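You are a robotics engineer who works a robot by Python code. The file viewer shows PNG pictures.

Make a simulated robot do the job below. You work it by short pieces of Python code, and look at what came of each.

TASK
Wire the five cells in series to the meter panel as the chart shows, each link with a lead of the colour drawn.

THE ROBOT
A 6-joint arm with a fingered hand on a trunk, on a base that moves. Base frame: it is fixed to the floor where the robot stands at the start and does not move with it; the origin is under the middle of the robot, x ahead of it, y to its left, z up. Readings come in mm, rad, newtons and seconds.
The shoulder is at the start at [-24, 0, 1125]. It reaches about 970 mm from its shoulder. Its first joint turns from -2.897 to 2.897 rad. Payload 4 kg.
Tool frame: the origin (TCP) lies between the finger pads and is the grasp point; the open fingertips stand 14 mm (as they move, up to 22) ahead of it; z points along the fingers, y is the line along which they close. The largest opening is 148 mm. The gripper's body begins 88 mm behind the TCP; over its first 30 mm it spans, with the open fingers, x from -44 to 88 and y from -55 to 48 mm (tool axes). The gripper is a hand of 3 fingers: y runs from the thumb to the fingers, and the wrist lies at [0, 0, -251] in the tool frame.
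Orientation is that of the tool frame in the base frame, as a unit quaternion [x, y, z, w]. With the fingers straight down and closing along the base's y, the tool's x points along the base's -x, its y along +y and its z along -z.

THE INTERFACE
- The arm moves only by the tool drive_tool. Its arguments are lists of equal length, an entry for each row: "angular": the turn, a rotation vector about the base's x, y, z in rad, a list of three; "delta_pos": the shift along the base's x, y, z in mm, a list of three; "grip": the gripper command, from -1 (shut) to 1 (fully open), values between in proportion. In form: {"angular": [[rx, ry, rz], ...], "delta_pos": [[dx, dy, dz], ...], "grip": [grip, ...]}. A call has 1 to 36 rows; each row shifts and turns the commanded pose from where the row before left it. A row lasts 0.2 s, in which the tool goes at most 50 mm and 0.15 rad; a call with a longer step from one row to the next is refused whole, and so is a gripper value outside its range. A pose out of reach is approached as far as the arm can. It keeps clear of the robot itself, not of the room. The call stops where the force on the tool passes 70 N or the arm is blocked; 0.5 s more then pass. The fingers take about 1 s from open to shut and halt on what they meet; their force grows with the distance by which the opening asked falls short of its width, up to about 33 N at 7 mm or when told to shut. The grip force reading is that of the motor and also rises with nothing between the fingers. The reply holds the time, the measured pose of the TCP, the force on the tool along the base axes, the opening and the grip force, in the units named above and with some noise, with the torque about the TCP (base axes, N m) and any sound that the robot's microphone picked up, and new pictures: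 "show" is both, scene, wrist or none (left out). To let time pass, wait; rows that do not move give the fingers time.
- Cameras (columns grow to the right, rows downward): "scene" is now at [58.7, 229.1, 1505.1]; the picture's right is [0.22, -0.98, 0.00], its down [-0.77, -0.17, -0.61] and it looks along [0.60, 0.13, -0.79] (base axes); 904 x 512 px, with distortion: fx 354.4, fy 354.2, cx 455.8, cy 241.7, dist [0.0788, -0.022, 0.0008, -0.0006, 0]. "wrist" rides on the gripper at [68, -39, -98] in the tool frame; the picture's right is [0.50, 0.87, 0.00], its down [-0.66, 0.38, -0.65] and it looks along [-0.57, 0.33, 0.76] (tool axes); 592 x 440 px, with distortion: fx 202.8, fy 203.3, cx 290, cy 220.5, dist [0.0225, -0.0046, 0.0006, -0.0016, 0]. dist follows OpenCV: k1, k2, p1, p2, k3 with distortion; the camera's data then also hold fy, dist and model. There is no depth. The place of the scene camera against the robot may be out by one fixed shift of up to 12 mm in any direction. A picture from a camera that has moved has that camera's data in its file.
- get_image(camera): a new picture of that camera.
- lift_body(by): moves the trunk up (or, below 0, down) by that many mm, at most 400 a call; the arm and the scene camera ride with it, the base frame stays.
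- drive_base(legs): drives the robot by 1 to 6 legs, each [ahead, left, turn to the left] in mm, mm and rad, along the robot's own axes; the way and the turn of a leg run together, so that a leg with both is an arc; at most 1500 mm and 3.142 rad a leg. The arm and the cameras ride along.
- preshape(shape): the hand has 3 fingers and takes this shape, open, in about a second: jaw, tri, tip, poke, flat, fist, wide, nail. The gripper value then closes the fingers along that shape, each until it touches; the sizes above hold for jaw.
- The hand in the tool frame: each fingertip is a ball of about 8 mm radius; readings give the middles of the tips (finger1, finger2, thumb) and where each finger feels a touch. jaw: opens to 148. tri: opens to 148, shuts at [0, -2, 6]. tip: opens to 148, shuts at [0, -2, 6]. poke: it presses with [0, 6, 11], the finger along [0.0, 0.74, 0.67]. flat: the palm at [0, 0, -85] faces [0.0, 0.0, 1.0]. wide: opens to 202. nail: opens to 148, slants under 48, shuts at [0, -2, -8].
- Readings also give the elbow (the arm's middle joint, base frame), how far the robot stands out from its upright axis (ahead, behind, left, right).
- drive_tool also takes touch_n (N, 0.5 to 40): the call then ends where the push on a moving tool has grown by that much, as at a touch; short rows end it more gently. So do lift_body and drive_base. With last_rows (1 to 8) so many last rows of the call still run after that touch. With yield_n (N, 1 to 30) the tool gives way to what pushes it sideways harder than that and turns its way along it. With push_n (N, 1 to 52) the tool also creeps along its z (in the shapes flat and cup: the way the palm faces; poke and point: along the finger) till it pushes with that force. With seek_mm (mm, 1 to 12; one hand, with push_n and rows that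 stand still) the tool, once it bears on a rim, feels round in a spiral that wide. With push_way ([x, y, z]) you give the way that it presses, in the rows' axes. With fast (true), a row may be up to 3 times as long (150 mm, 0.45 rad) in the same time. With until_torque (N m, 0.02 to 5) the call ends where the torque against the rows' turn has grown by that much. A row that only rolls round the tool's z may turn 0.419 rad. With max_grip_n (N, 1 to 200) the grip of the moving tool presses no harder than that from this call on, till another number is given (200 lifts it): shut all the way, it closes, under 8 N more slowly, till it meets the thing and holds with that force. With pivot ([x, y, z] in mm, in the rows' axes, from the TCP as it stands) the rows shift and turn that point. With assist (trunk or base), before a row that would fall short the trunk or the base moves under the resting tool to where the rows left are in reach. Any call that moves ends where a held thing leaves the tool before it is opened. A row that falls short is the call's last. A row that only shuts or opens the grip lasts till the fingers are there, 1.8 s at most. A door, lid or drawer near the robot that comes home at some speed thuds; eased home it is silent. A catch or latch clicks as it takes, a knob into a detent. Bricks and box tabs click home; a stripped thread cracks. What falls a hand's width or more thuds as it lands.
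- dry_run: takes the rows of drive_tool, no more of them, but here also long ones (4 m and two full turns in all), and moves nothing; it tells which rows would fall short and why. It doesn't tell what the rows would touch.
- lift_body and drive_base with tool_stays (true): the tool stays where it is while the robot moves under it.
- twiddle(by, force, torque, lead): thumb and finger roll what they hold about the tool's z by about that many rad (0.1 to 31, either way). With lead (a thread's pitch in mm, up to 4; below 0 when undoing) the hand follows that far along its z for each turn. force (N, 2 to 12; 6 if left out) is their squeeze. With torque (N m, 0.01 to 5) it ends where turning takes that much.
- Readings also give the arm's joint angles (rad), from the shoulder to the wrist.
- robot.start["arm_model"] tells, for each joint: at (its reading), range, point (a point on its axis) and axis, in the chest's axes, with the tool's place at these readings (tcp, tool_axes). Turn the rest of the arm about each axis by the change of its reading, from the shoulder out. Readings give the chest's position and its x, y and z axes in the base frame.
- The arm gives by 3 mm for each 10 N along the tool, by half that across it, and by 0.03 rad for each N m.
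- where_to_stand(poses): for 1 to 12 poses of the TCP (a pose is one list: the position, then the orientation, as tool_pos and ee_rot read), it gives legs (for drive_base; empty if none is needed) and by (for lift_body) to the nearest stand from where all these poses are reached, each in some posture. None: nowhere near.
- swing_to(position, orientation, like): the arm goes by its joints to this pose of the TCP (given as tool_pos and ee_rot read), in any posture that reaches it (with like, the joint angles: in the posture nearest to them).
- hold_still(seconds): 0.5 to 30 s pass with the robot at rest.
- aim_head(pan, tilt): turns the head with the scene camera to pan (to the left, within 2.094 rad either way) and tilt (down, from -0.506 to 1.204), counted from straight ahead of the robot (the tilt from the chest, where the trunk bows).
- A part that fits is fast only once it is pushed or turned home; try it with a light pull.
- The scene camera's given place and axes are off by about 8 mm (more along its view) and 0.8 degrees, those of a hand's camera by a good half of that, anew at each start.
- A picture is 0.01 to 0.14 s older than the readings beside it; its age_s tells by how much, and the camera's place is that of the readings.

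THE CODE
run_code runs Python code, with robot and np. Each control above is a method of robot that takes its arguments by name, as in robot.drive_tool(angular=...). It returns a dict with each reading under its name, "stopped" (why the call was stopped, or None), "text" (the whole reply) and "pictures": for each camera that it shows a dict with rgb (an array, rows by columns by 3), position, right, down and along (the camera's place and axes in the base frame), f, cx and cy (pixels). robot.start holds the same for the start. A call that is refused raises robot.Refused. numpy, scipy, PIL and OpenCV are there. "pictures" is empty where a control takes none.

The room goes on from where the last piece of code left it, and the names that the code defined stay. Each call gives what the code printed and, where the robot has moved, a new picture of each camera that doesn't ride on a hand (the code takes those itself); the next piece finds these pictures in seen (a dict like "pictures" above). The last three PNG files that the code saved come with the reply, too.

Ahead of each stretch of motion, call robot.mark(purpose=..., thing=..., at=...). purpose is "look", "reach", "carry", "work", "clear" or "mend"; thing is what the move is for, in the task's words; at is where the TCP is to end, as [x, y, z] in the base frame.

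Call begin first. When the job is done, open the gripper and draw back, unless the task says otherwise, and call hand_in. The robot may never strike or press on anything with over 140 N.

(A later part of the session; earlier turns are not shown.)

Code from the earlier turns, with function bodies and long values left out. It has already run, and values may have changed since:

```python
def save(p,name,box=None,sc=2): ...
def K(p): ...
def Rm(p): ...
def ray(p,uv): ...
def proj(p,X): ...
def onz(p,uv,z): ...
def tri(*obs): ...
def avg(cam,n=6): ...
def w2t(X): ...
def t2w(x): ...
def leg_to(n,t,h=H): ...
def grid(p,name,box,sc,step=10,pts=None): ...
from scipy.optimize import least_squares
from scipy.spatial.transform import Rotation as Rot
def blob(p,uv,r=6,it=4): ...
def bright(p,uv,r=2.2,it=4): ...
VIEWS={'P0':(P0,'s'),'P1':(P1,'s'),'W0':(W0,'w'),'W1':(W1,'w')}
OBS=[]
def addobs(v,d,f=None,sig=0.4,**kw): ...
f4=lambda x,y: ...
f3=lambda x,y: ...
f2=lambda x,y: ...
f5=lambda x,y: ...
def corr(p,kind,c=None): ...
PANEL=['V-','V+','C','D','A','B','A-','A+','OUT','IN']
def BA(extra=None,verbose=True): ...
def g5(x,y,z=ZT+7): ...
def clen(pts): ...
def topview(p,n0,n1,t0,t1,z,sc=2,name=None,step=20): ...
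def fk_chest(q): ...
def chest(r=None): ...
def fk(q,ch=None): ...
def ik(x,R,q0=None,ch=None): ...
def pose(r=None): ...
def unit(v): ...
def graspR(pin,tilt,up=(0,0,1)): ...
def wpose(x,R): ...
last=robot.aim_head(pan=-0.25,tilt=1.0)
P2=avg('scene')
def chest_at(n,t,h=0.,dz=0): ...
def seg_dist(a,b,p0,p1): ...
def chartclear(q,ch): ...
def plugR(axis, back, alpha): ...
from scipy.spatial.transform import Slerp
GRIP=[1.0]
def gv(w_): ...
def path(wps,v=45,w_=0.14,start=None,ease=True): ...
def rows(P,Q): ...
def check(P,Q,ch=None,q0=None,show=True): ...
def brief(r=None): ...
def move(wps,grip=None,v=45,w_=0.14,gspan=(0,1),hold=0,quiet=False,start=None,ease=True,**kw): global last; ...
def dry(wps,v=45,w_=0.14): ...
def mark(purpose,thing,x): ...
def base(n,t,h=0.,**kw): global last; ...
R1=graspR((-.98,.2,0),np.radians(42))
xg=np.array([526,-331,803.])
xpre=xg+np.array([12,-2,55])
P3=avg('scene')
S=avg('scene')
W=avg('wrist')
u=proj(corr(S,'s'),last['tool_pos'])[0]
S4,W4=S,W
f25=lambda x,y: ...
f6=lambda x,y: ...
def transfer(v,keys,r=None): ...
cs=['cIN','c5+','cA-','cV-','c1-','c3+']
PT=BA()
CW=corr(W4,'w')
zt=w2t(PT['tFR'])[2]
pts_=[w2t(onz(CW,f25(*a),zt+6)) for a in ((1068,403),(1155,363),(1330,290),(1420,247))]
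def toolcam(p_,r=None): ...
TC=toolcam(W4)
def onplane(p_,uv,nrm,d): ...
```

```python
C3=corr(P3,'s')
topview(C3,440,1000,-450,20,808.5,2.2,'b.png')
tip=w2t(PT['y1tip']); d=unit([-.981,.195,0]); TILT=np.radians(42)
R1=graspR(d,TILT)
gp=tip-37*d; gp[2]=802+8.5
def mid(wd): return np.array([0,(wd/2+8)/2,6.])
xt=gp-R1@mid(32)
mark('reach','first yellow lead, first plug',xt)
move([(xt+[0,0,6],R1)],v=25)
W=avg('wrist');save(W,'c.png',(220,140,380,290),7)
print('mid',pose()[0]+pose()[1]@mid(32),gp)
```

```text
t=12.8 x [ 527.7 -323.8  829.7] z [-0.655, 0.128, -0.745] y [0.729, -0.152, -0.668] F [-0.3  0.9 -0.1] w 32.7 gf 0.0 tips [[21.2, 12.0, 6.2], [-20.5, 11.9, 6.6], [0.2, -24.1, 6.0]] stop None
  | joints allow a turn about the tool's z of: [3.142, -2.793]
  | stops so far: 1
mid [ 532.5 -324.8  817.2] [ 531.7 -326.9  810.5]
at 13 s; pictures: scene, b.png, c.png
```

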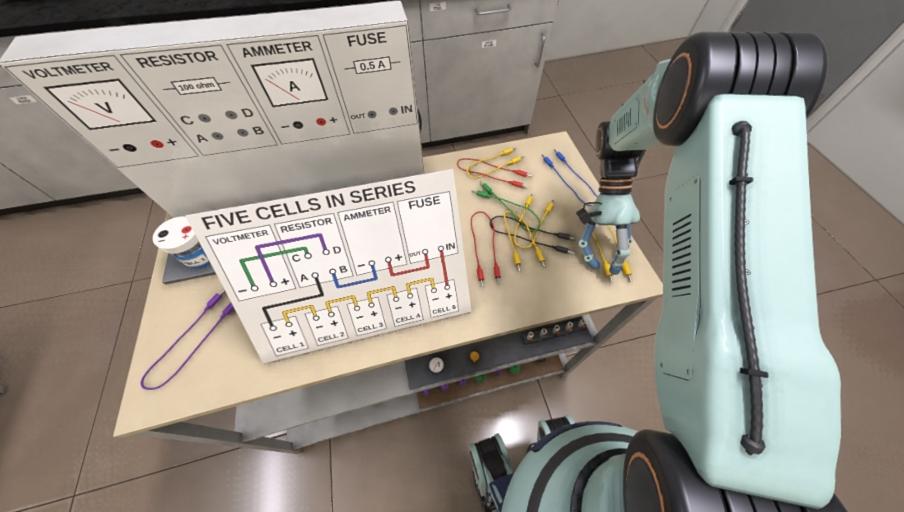

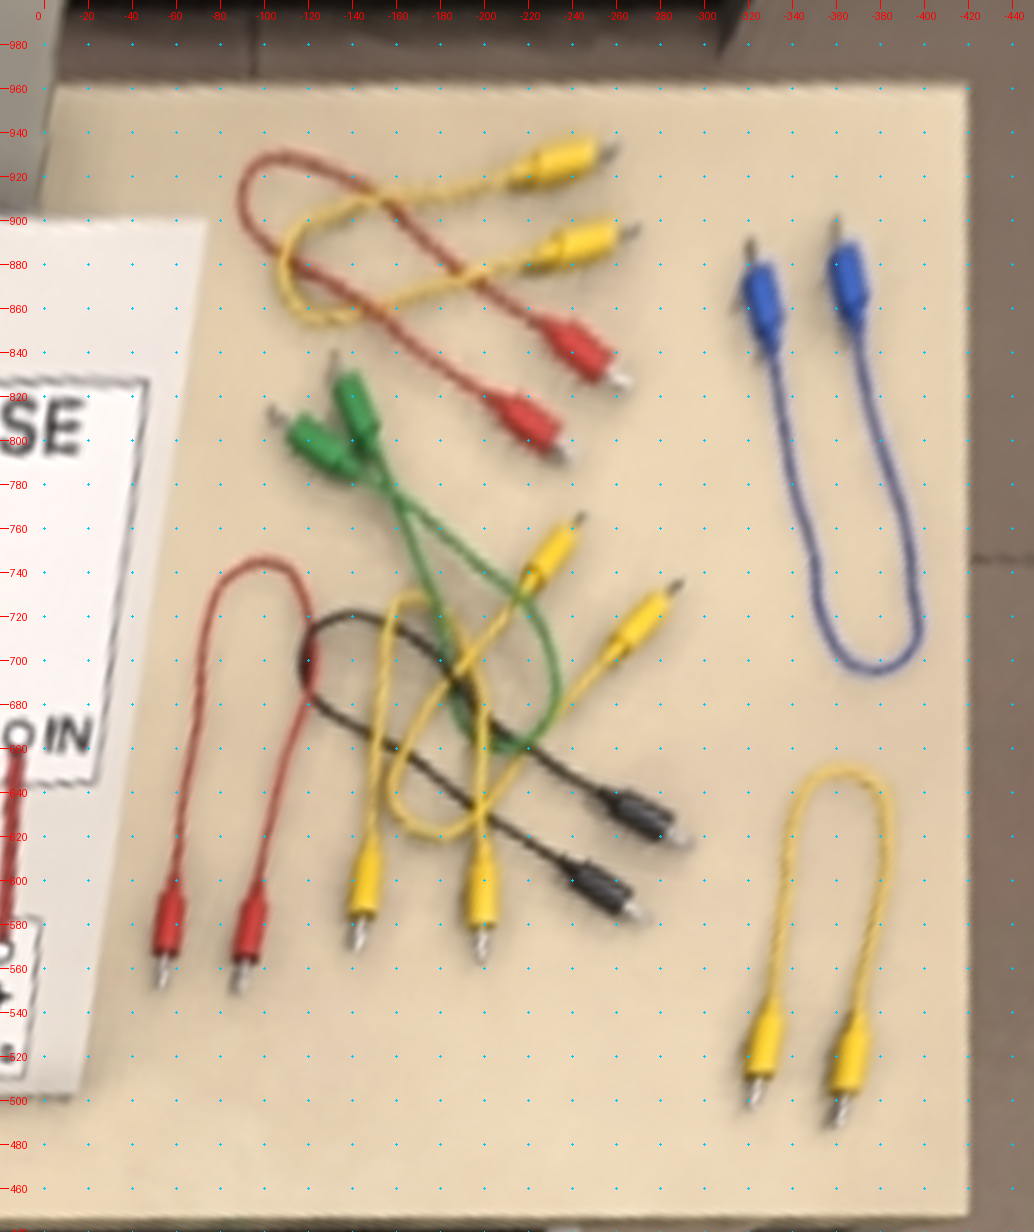

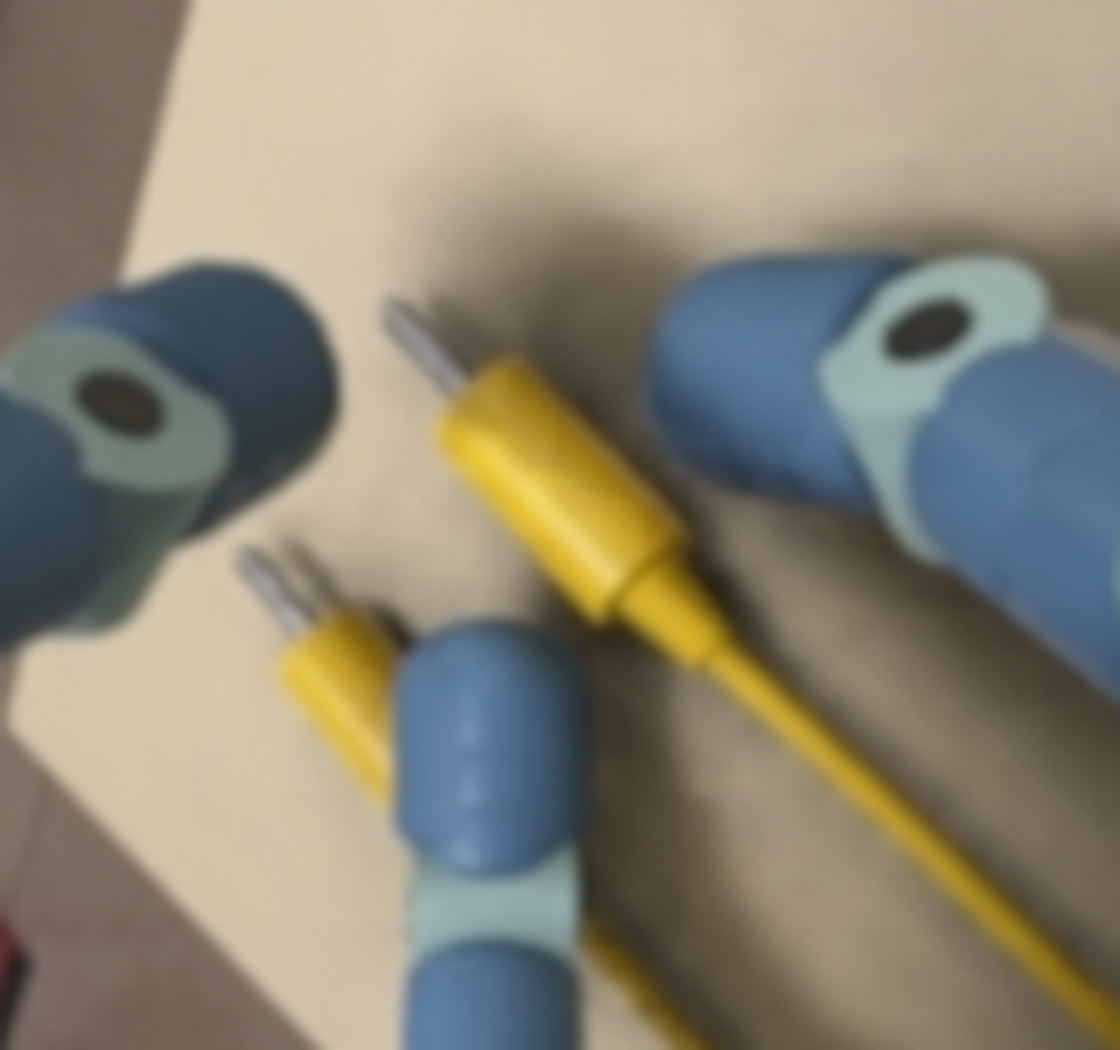

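```python
def fc(box,sc): return lambda x,y:(box[0]+x/sc-.5,box[1]+y/sc-.5)
f7=fc((220,140),7); CW=corr(W,'w')
for z in (807,808.5,810):
    pts_=[w2t(onz(CW,f7(*a),z)) for a in ((388,300),(478,398),(645,580),(712,650))]
    print(z,pts_,[round(float(np.linalg.norm(a-b)),1) for a,b in zip(pts_,pts_[1:])],'dia',np.linalg.norm(onz(CW,f7(603,620),z)-onz(CW,f7(688,540),z)))
print('tri tip',[w2t(tri((CW,f7(388,300)),(corr(W4,'w'),f25(733,412)))[0])],[w2t(tri((CW,f7(240,549)),(corr(W4,'w'),f25(684,497)))[0])])
```

```text
807 [array([ 493.6, -323.5,  807. ]), array([ 508.8, -326.6,  807. ]), array([ 535.1, -332.1,  807. ]), array([ 544.8, -333.9,  807. ])] [15.5, 26.8, 9.9] dia 14.049967039238053
808.5 [array([ 494.6, -322.7,  808.5]), array([ 509.7, -325.9,  808.5]), array([ 535.6, -331.3,  808.5]), array([ 545.2, -333. ,  808.5])] [15.3, 26.5, 9.8] dia 13.877223247497689
810 [array([ 495.7, -322. ,  810. ]), array([ 510.5, -325.1,  810. ]), array([ 536.1, -330.4,  810. ]), array([ 545.6, -332.2,  810. ])] [15.2, 26.2, 9.6] dia 13.704479455757241
tri tip [array([ 505.8, -314.4,  825.4])] [array([ 500.7, -347.6,  826.8])]
at 13 s; pictures: none, as the robot has not moved
```

```python
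gp=np.array([530.7,-329.6,810.5]); xt=gp-R1@mid(32)
move([(xt+[0,0,3.5],R1)],v=8,quiet=True)
move([(xt+[0,0,-4],R1)],v=.8,touch_n=2,ease=False)
W=avg('wrist');save(W,'c.png',(220,140,380,290),7)
print('mid',pose()[0]+pose()[1]@mid(32),gp)
```

```text
t=15.6 x [ 527.7 -327.4  820.7] z [-0.656, 0.128, -0.744] y [0.729, -0.149, -0.668] F [0.8 0.6 1.4] w 32.6 gf 0.1 tips [[20.7, 11.0, 6.9], [-20.5, 11.9, 6.6], [0.2, -24.1, 6.0]] stop stopped in row 9: the force on the tool changed by as much as was asked; the commanded pose now lies on the row's line, as far along as the tool got
  | touch: [[17.1, 15.2, 14.7], [-17.0, 15.3, 14.8], -]
  | joints allow a turn about the tool's z of: [3.142, -2.793]
  | stops so far: 1
  | stopped in row 9: the force on the tool changed by as much as was asked; the commanded pose now lies on the row's line, as far along as the tool got
mid [ 532.5 -328.4  808.2] [ 530.7 -329.6  810.5]
at 16 s; pictures: scene, c.png
```

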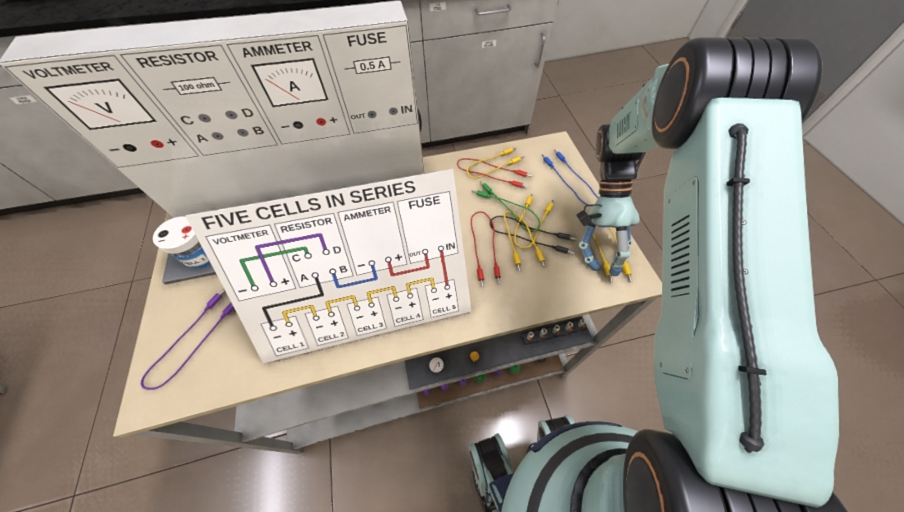

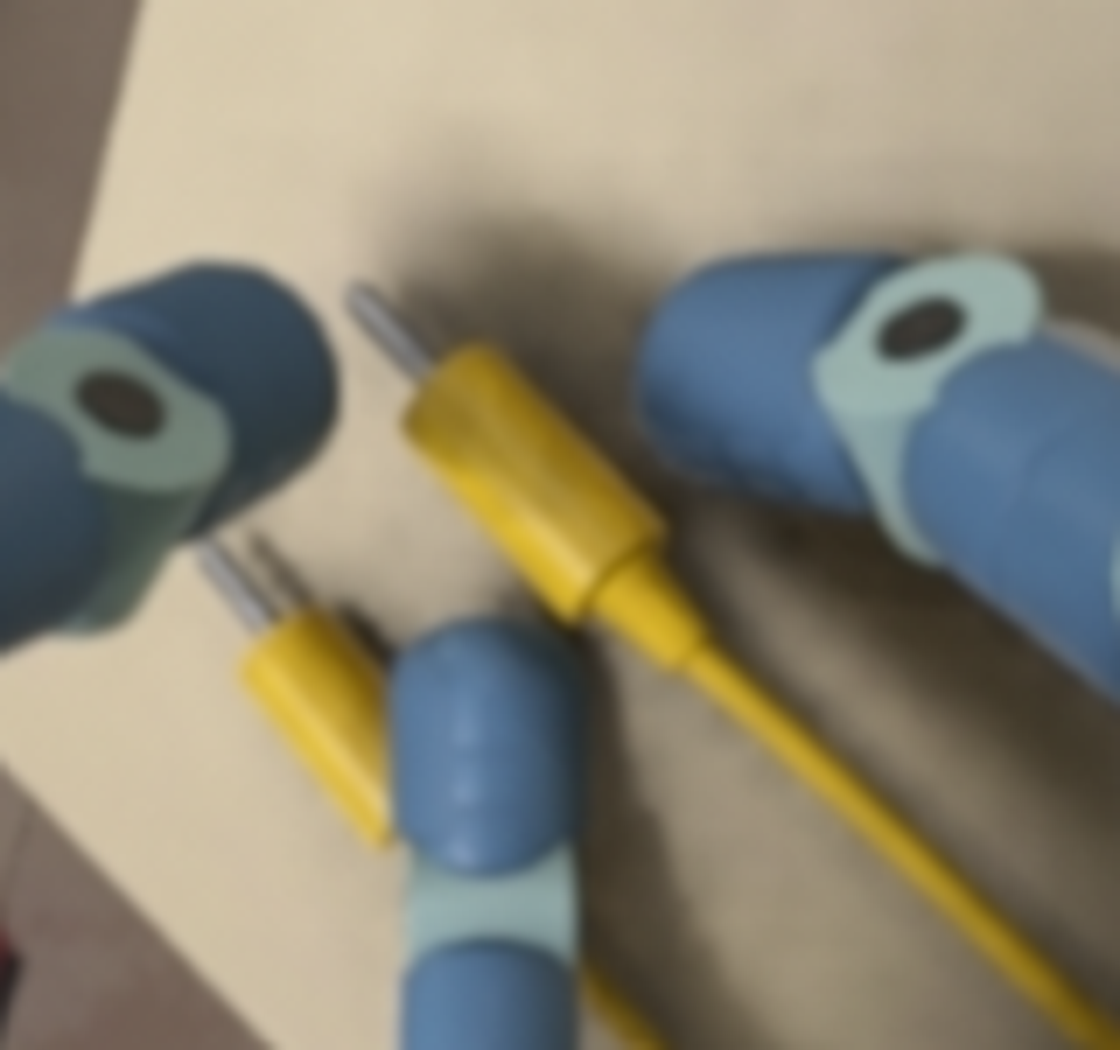

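```python
ZT=799.8
CW=corr(W,'w'); x,R=pose()
pts_=[w2t(onz(CW,f7(*a),ZT+6.5)) for a in ((350,286),(442,386),(617,576),(692,654))]
print(pts_,[round(float(np.linalg.norm(a-b)),1) for a,b in zip(pts_,pts_[1:])]); print([R.T@(a-x) for a in pts_])
VIEWS['W5']=(W,'w'); addobs('W5',{'y1tip':f7(350,286)},sig=.5)
TC=toolcam(W)
grid(W,'c.png',(220,140,380,290),7,10,proj(TC,last['fingertips']+[[17.1,15.2,14.7],[-17,15.3,14.8],[0,0,0]]))
```

```text
[array([ 493.5, -323. ,  806.3]), array([ 508.4, -326. ,  806.3]), array([ 534.6, -331.2,  806.3]), array([ 544.9, -333. ,  806.3])] [15.2, 26.7, 10.5]
[array([ -2.3, -15.9,  33.7]), array([-2.3, -4.7, 23.6]), array([-2.3, 15.2,  5.7]), array([-2.1, 23. , -1.3])]
at 16 s; pictures: c.png
```

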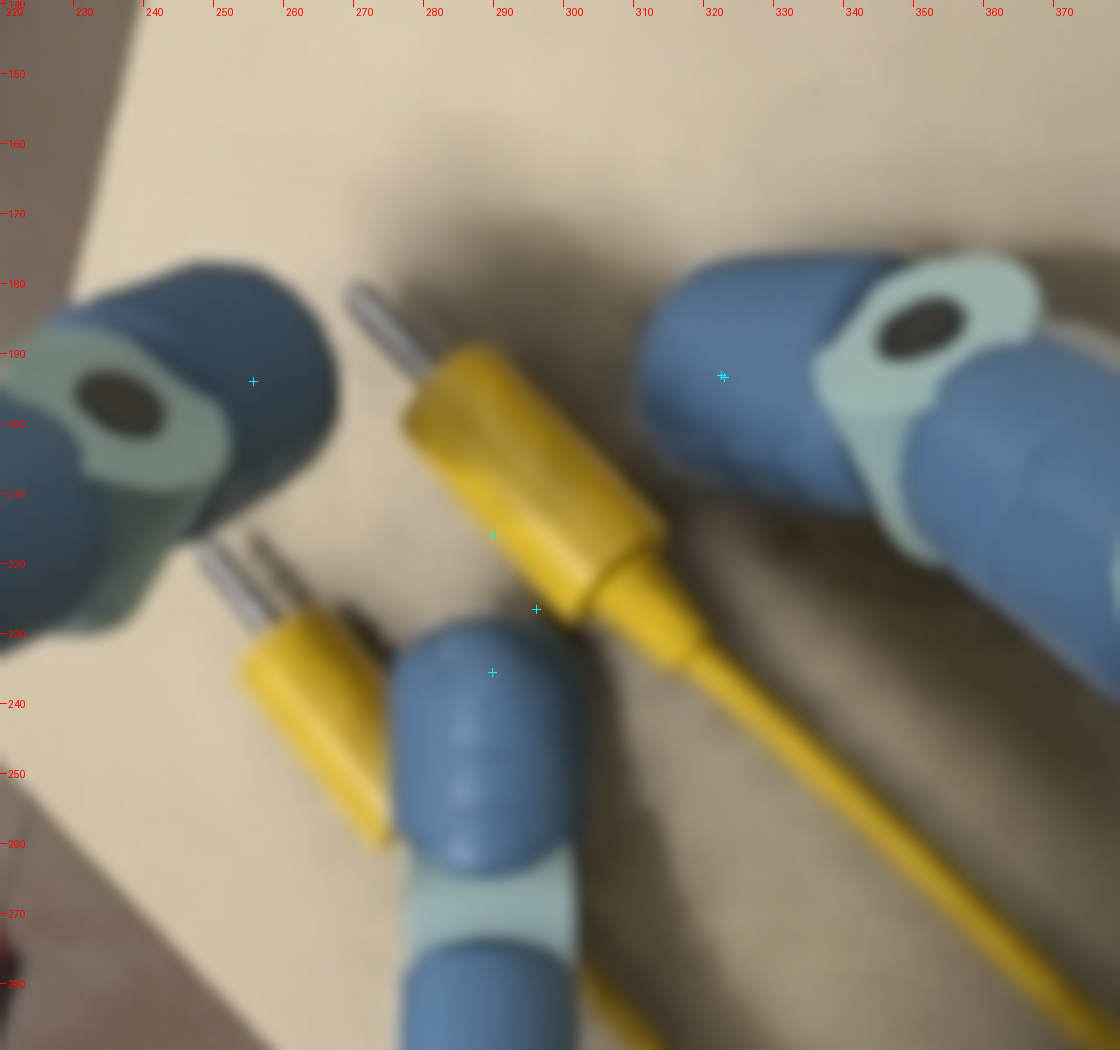

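```python
x,R=pose()
mark('reach','first yellow lead, first plug',x+R@[-1.3,3.2,0])
dd=t2w(R@np.array([-1.3,3.2,0])/3).tolist()
last=robot.drive_tool(angular=[[0,0,0]]*6,delta_pos=[dd]*3+[[0,0,0]]*3,grip=[gv(27),gv(22.5),gv(18),gv(10),-1,-1],max_grip_n=15);GRIP[0]=-1;brief()
W=avg('wrist');save(W,'c.png',(220,140,380,290),7)
```

```text
t=18.2 x [ 529.2 -330.   818.7] z [-0.656, 0.128, -0.744] y [0.729, -0.149, -0.668] F [-0.1 -0.2 -0.4] w 12.6 gf 15.2 tips [[11.1, 2.4, 3.2], [-10.5, 2.5, 3.4], [1.0, -5.2, 1.9]] stop None
  | mean force: [-0.13, -0.15, 0.03]
  | touch: [[5.5, 4.2, 8.3], [-5.3, 3.1, 7.4], -]
  | joints allow a turn about the tool's z of: [3.142, -2.793]
  | stops so far: 1
at 19 s; pictures: scene, c.png
```

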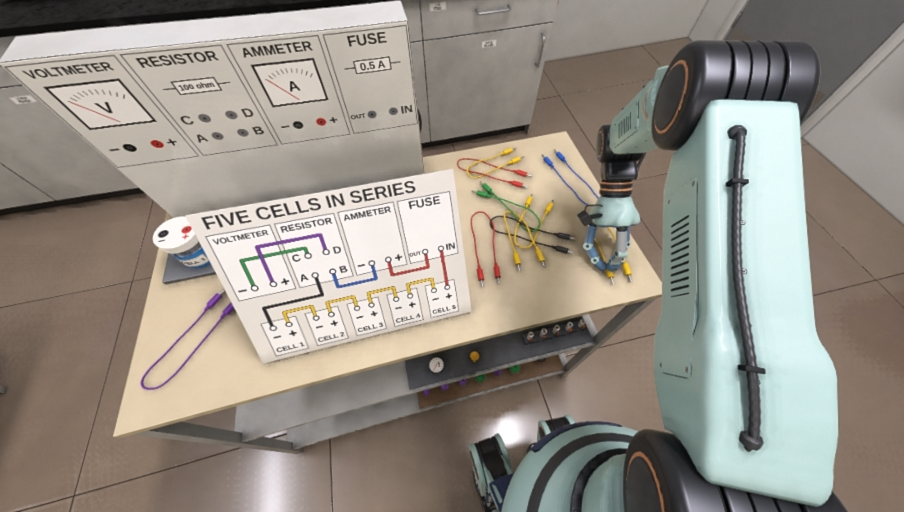

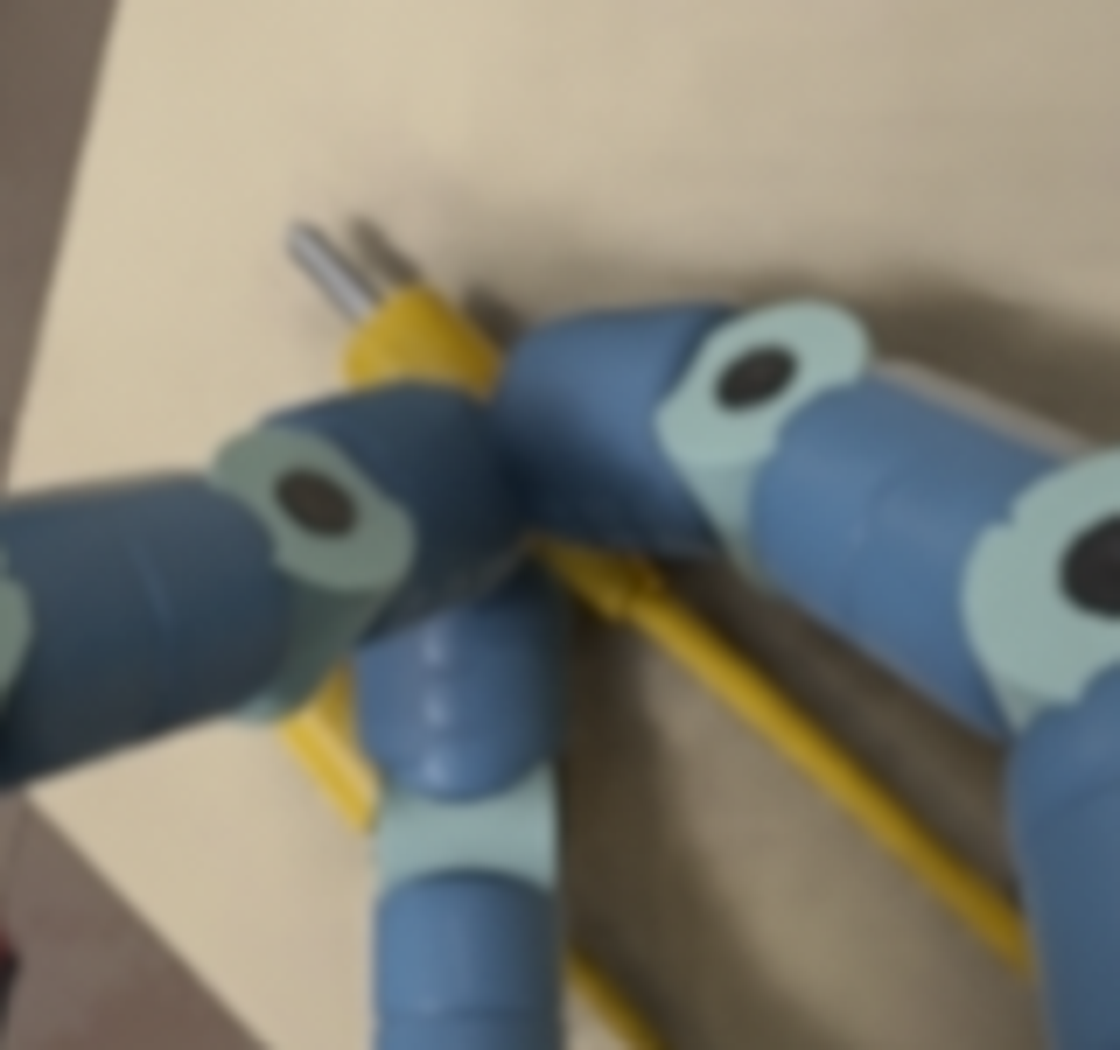

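```python
x,R=pose(); d=unit([-.981,.195,0])
mark('mend','first yellow lead, first plug',x+[0,0,-6]+2*d)
z3=[0,0,0]
dp=[t2w(d*1.5).tolist(),t2w(d*1.5).tolist(),[0,0,-2],[0,0,-2],[0,0,-2],z3,z3]
last=robot.drive_tool(angular=[z3]*7,delta_pos=dp,grip=[gv(21),gv(21),gv(19),gv(15),gv(11),-1,-1],max_grip_n=15);GRIP[0]=-1;brief()
W=avg('wrist');save(W,'c.png',(220,140,380,290),7)
```

```text
t=20.4 x [ 526.4 -330.1  815.6] z [-0.659, 0.125, -0.741] y [0.727, -0.146, -0.671] F [-0.1 -0.3  8.8] w 14.7 gf 12.2 tips [[10.6, 0.8, 3.1], [-10.0, 1.2, 2.2], [-0.6, -7.8, 1.9]] stop None
  | mean force: [-0.29, -0.15, 6.78]
  | touch: [[5.2, 2.5, 5.8], [-5.0, 2.9, 6.5], [-0.1, -6.4, 9.1]]
  | joints allow a turn about the tool's z of: [3.142, -2.793]
  | stops so far: 1
at 20 s; pictures: scene, c.png
```

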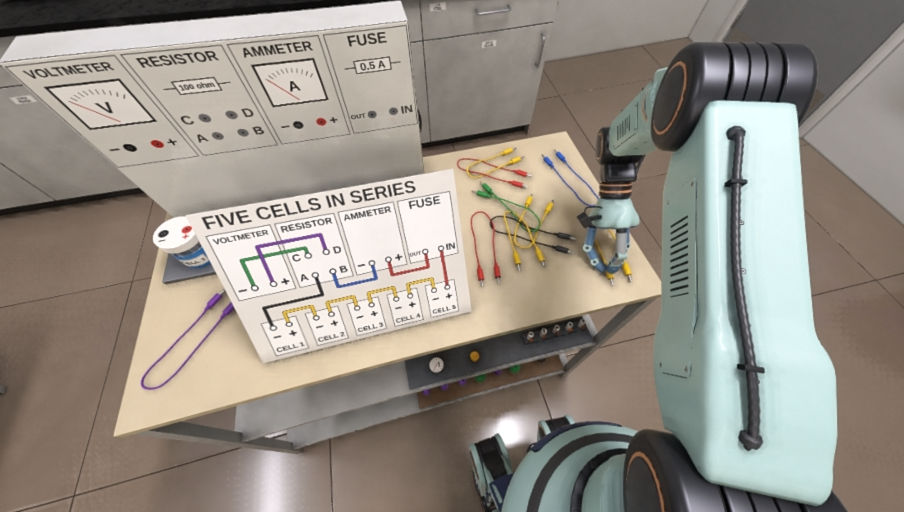

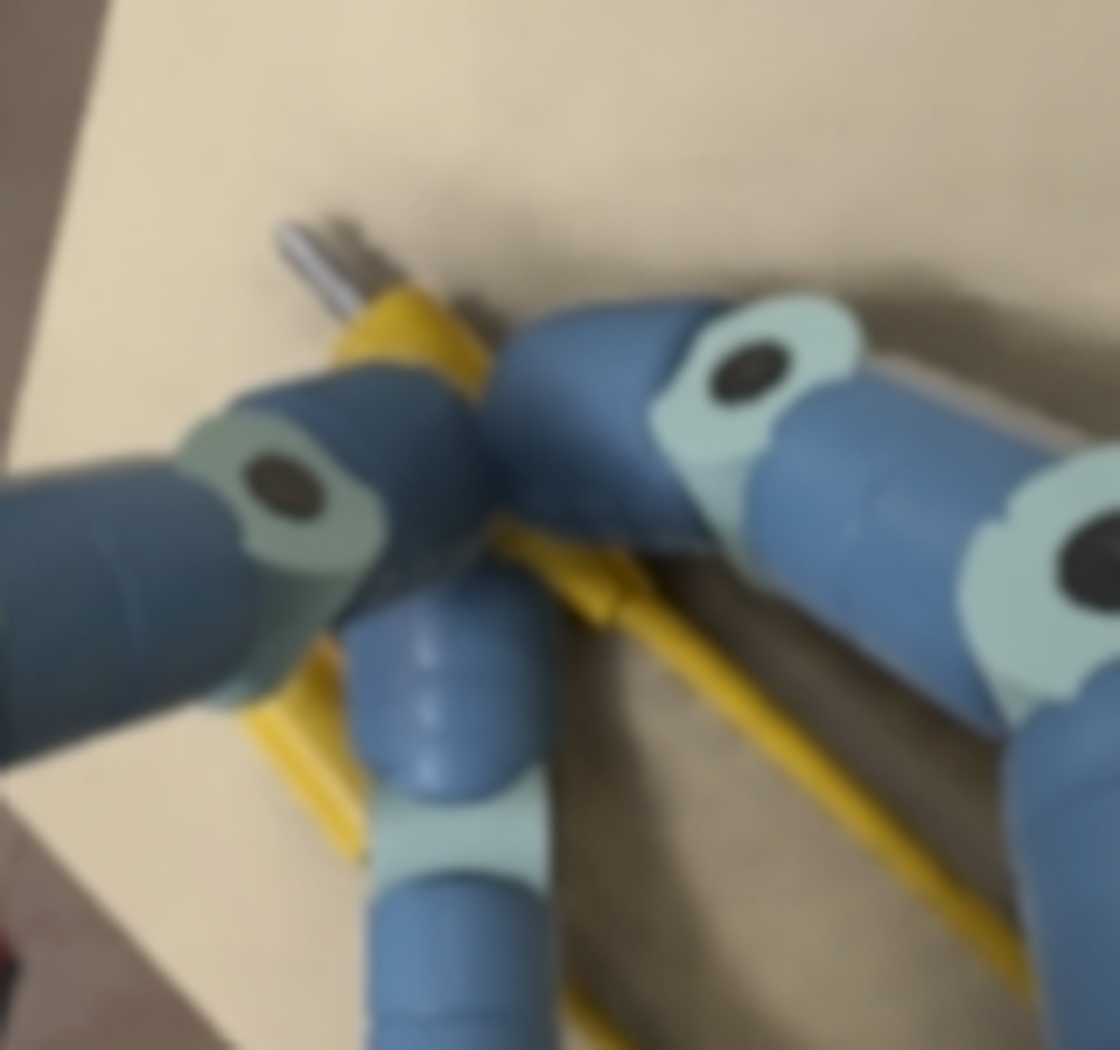

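```python
x,R=pose()
mark('carry','first yellow lead, first plug',x+[0,0,25])
move([(x+[0,0,25],R)],v=7,hold=2)
W=avg('wrist');save(W,'c.png',(220,140,380,290),7)
S=avg('scene');u=proj(corr(S,'s'),last['tool_pos'])[0];save(S,'a.png',(int(u[0])-50,int(u[1])-60,int(u[0])+50,int(u[1])+40),9)
```

```text
t=22.0 x [ 525.9 -327.9  837.1] z [-0.656, 0.128, -0.744] y [0.729, -0.147, -0.669] F [-1.2 -0.2  0.7] w 14.1 gf 15.2 tips [[11.3, 2.4, 3.6], [-9.9, 2.7, 3.0], [0.4, -5.2, 1.2]] stop None
  | mean force: [0.84, 0.27, 0.08]
  | touch: [[6.4, 5.0, 8.3], [-4.7, 4.0, 7.0], -]
  | joints allow a turn about the tool's z of: [3.142, -2.793]
  | stops so far: 1
at 22 s; pictures: scene, c.png, a.png
```

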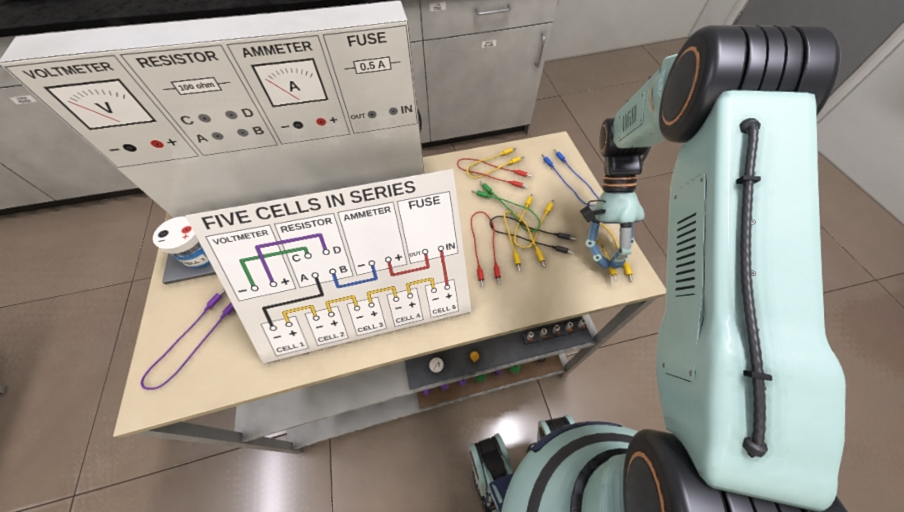

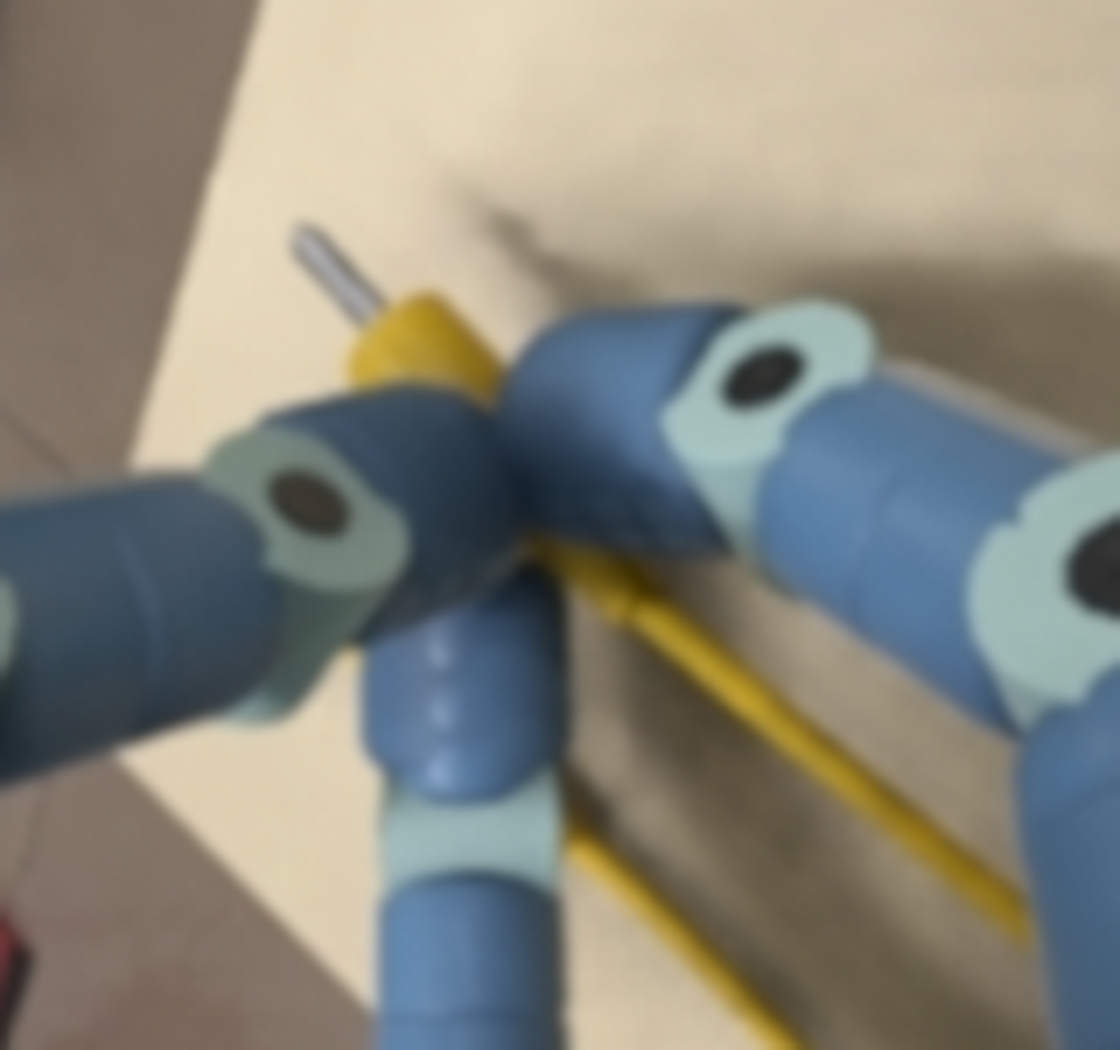

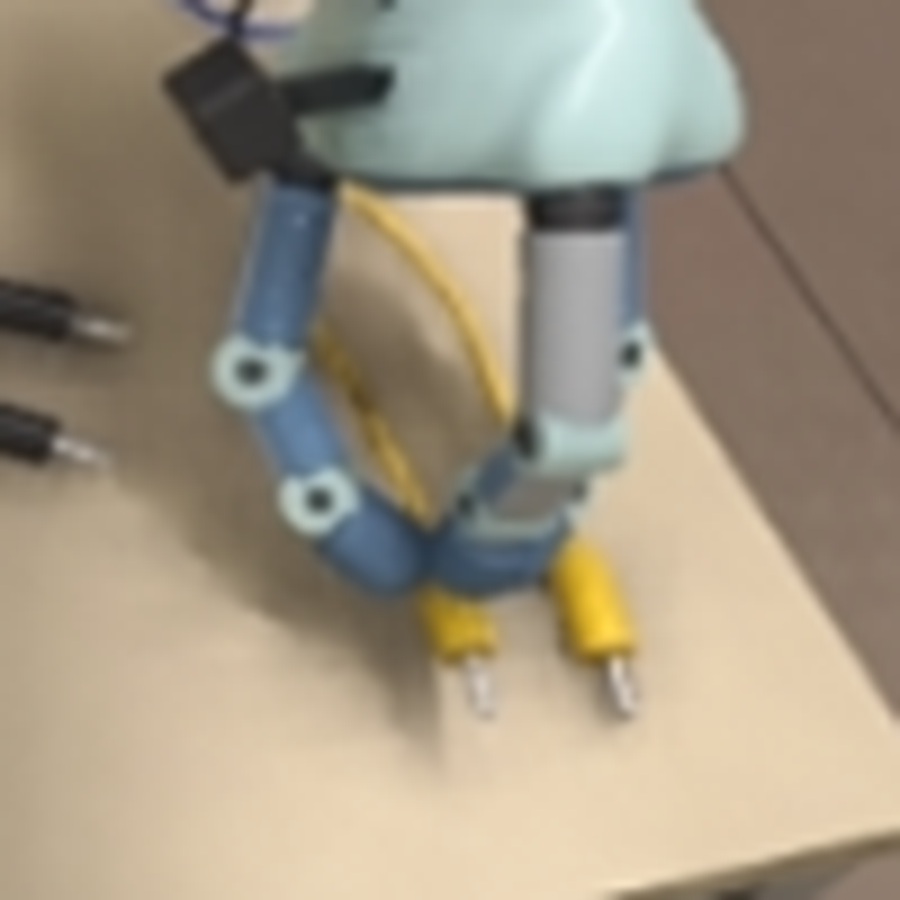

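```python
LP,LB,LR=15.5,26.5,10.
def tcam(p_,kind,r=None):
    x,R=pose(r); c=corr(p_,kind); q=dict(c); q['position']=R.T@(w2t(c['position'])-x)
    for k in ('right','down','along'): q[k]=R.T@w2t(c[k])
    return q
def touches(r=None):
    r=r or last
    for ln in r['text'].split('\n'):
        if ln.startswith('touch:'): return eval(ln[6:].replace(', -]',', None]').replace('[-,','[None,').replace(', -,',', None,'))
    return [None]*3
SS={'tip':0,'front':LP,'back':LP+LB,'rel':LP+LB+LR}
def fitplug(obs,tip0,d0,prior=None):
    def un(v): return v[:3],unit(np.array(d0)+v[3:6])
    def res(v):
        tp,d=un(v); r=[(proj(c,tp-d*SS[k])[0]-np.array(uv))/sg for c,k,uv,sg in obs]
        r.append([v[3:6]@unit(d0)*100])
        if prior: r.append(np.atleast_1d(prior(tp,d)))
        return np.concatenate(r)
    s_=least_squares(res,np.r_[tip0,0,0,0]); tp,d=un(s_.x)
    cov=np.linalg.pinv(s_.jac.T@s_.jac); print('tip',tp,'dir',np.round(d,3).tolist(),'alpha %.1f'%np.degrees(np.arccos(d[2])),'res',np.round(s_.fun,1),'sd',np.sqrt(np.diag(cov))[:3])
    return tp,d
def contact_prior(tc,sg=.7):
    m=(np.array(tc[0])+np.array(tc[1]))/2
    def pr(tp,d):
        c=tp+d*((m-tp)@d); return [(c-m)[0]/sg,np.linalg.norm((c-m)[1:])/3]
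    return pr
TW=tcam(W,'w');TS=tcam(S,'s'); f9=fc((int(u[0])-50,int(u[1])-60),9)
print(touches())
ob=[(TW,'tip',f7(298,230),.5),(TW,'front',f7(392,330),.7),(TW,'rel',f7(640,603),.7)]
fitplug(ob,(0,-20,30),(0,-.74,.67),contact_prior(touches()))
TIP,DIR=fitplug(ob+[(TS,'tip',f9(487,716),1),(TS,'front',f9(468,655),1)],(0,-20,30),(0,-.74,.67),contact_prior(touches()))
def holdR(axis,back,d=None):
    # tool orientation that points the held plug along axis, the hand leaning towards back
    d=unit(DIR if d is None else d); bt=unit(np.array([0,0,-1.])+d*d[2]); a=unit(axis); b=unit(np.array(back,float)-a*(a@np.array(back,float)))
    return np.c_[a,b,np.cross(a,b)]@np.c_[d,bt,np.cross(d,bt)].T
Ri=holdR((0,0,-1),(-.2,1,0)); x,R=pose()
Rh=Slerp([0,1],Rot.from_matrix([R,Ri]))([.25,.6]).as_matrix()
wp=[((535,-350,990),Rh[0]),((590,-330,1160),Rh[1]),((775,-130,1200),Ri)]
o=dry(wp)
```

```text
[[6.4, 5.0, 8.3], [-4.7, 4.0, 7.0], None]
tip [  1.3 -24.1  34.3] dir [0.008, -0.747, 0.665] alpha 48.4 res [-0.1 -0.3  0.2  0.6 -0.2 -0.2 -0.   0.2  0.3] sd [0.6 0.4 1. ]
tip [  1.6 -24.2  33.7] dir [0.01, -0.748, 0.664] alpha 48.4 res [-0.2 -0.4  0.2  0.7  0.   0.2  0.4  0.7  0.3  0.7  0.   0.6  0.1] sd [0.6 0.4 0.8]
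rows 17 ikerr 0.0 maxdq 0.22 chart fore/hand 314 227 q min [-0.3, 0.09, 1.17, -0.88, 1.15, -0.19] max [0.49, 0.93, 1.73, -0.12, 1.5, 1.8] end [-0.3, 0.5, 1.17, -0.88, 1.5, 1.8]
every row is in reach
fingertips at the last pose, as now bent (base frame): [[742.0, 294.0, 1201.0], [727.0, 279.0, 1201.0], [729.0, 291.0, 1196.0]]
at 22 s; pictures: scene
```

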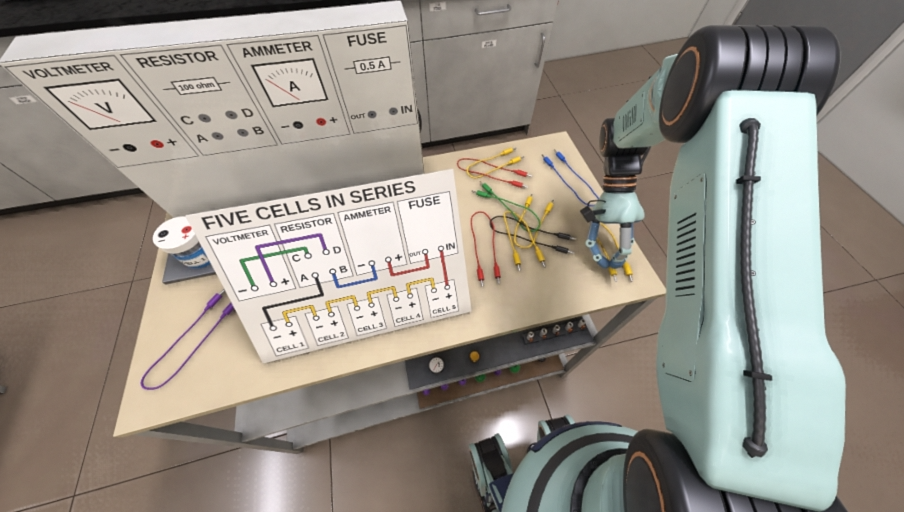

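```python
wp=[((535,-350,990),Rh[0]),((590,-330,1150),Rh[1]),((775,-130,1180),Ri)]
mark('carry','first yellow lead to cell 1 +',wp[-1][0])
move(wp,v=35,w_=.12,hold=3)
S=avg('scene',3);W=avg('wrist',3);save(W,'c.png',None,2.5);save(S,'a.png',(350,0,700,300),4)
```

```text
t=26.7 x [ 775.4 -129.8 1180.7] z [0.152, -0.733, -0.663] y [0.145, -0.647, 0.749] F [ 0.2 -0.3 -0.5] w 14.2 gf 15.2 tips [[11.6, 1.8, 2.6], [-10.3, 2.1, 2.8], [-0.4, -6.3, 1.8]] stop None
  | mean force: [0.11, 0.39, -0.32]
  | touch: [[6.0, 3.6, 9.8], [-4.8, 4.6, 8.1], -]
  | joints allow a turn about the tool's z of: [1.047, -4.712]
  | stops so far: 1
at 27 s; pictures: scene, c.png, a.png
```

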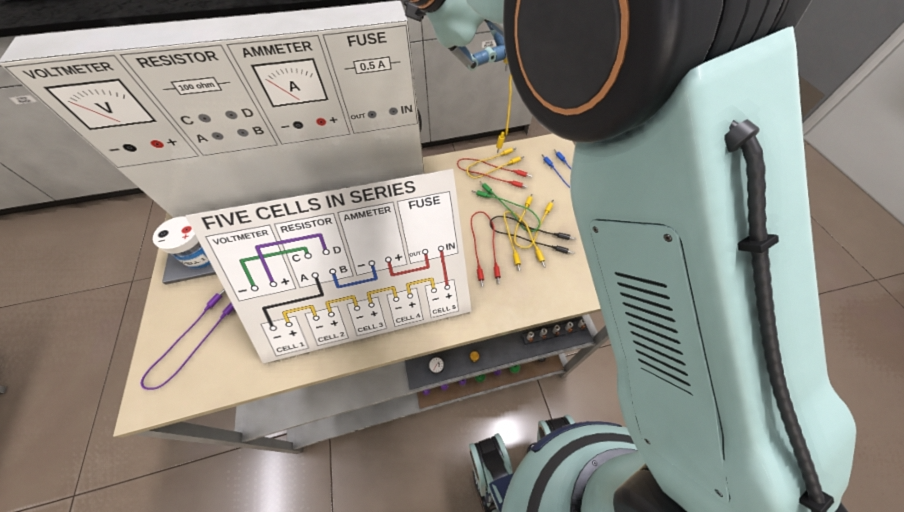

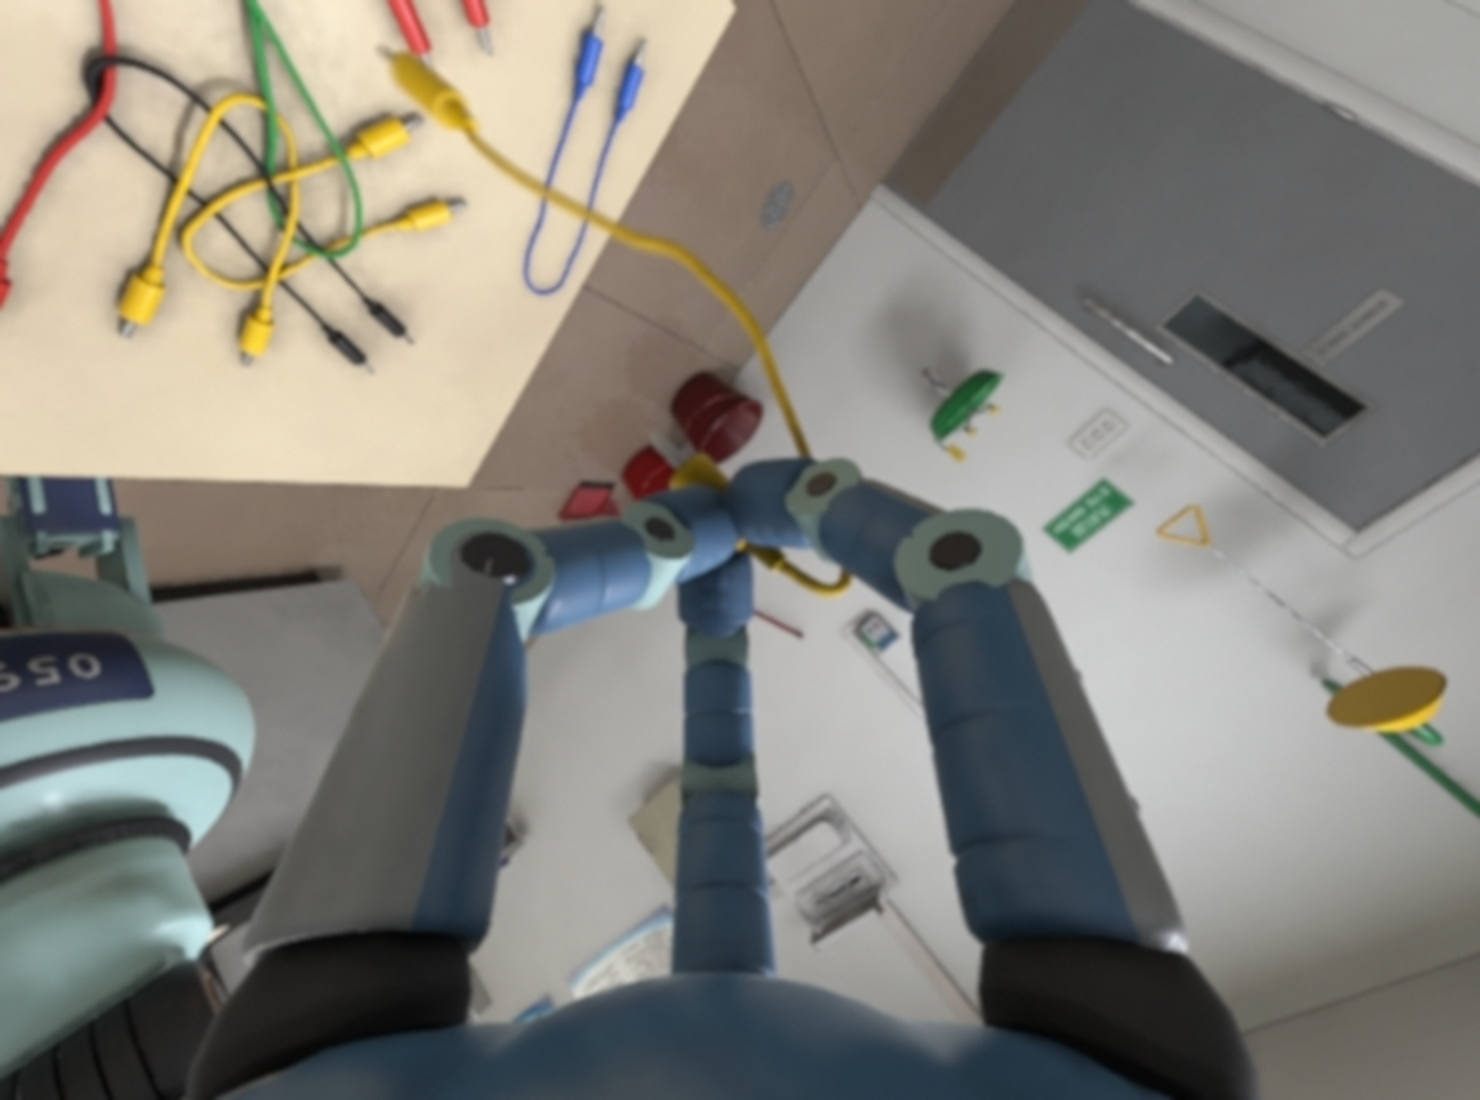

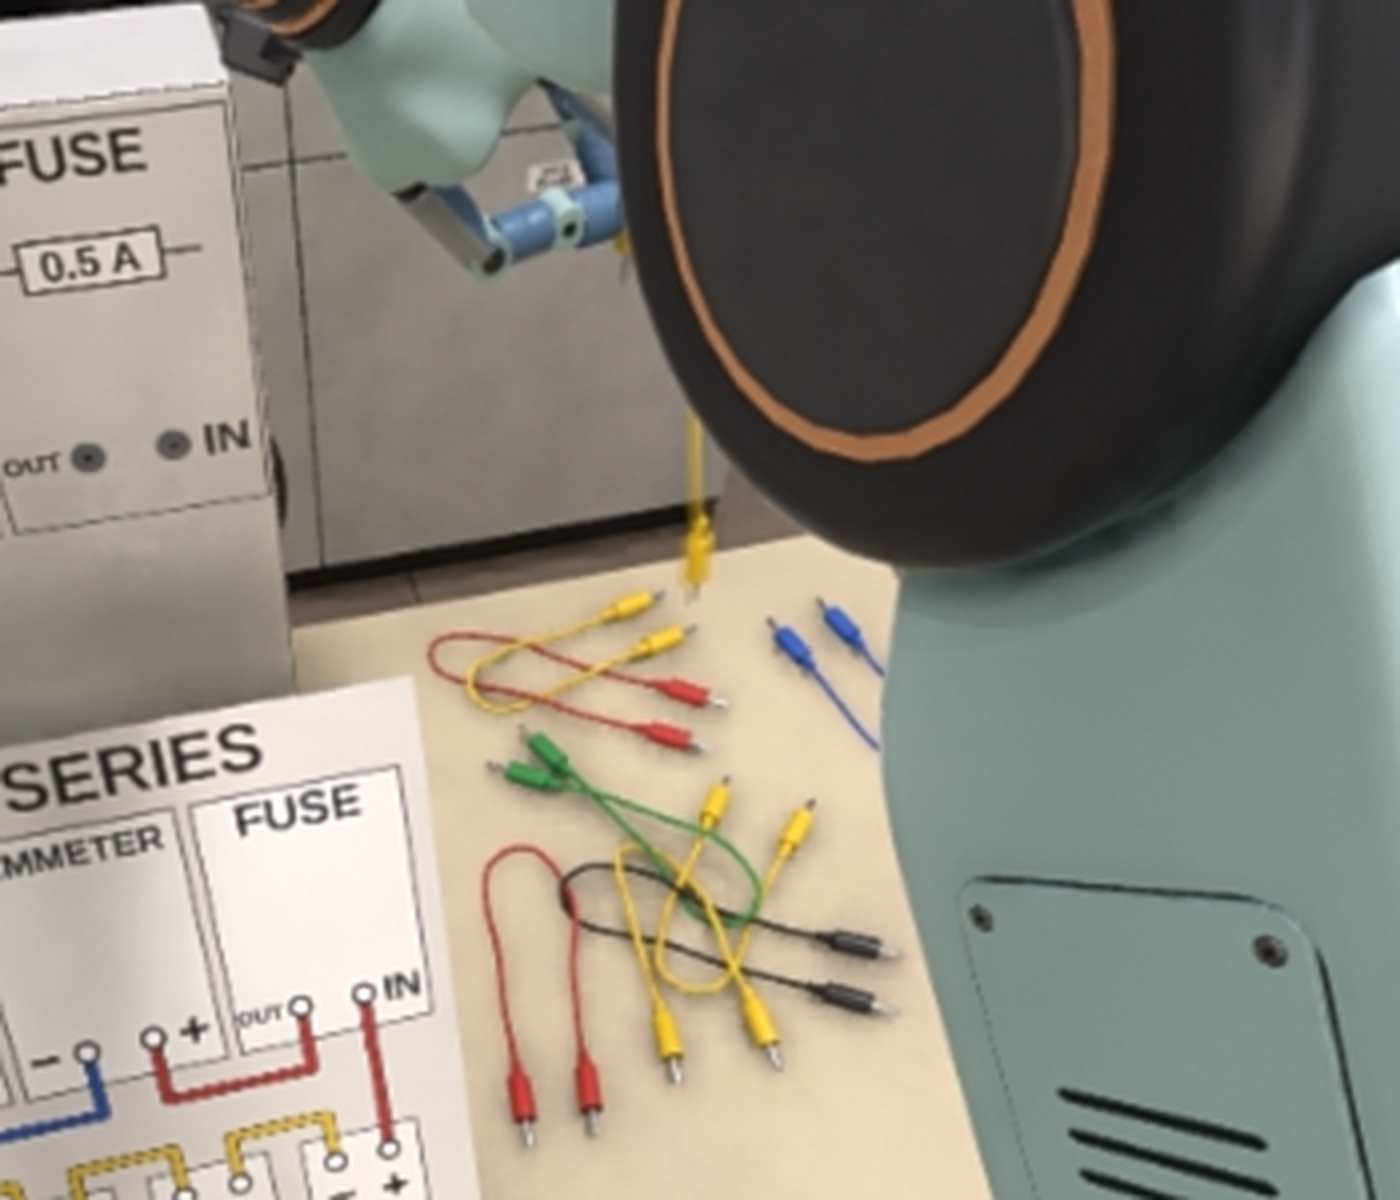

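```python
W6=W;r6=last
mark('carry','first yellow lead to cell 1 +',(768,325,1180))
base(184,342)
S=avg('scene',3);W=avg('wrist',3);save(W,'c.png',None,2.5);save(S,'a.png',(300,0,700,300),3.5)
```

```text
t=32.3 x [ 768.4  325.3 1180.8] z [0.15, -0.733, -0.663] y [0.146, -0.647, 0.748] F [ 0.1  0.  -0.4] w 14.2 gf 15.0 tips [[11.6, 1.8, 2.6], [-10.3, 2.1, 2.8], [-0.4, -6.3, 1.8]] stop None
  | touch: [[6.3, 3.7, 9.0], [-4.6, 3.9, 7.2], -]
  | stops so far: 1
base [179.5 345.4   0. ] 0.004 [654.0, 278.0, 349.0, 260.0]
at 33 s; pictures: scene, c.png, a.png
```

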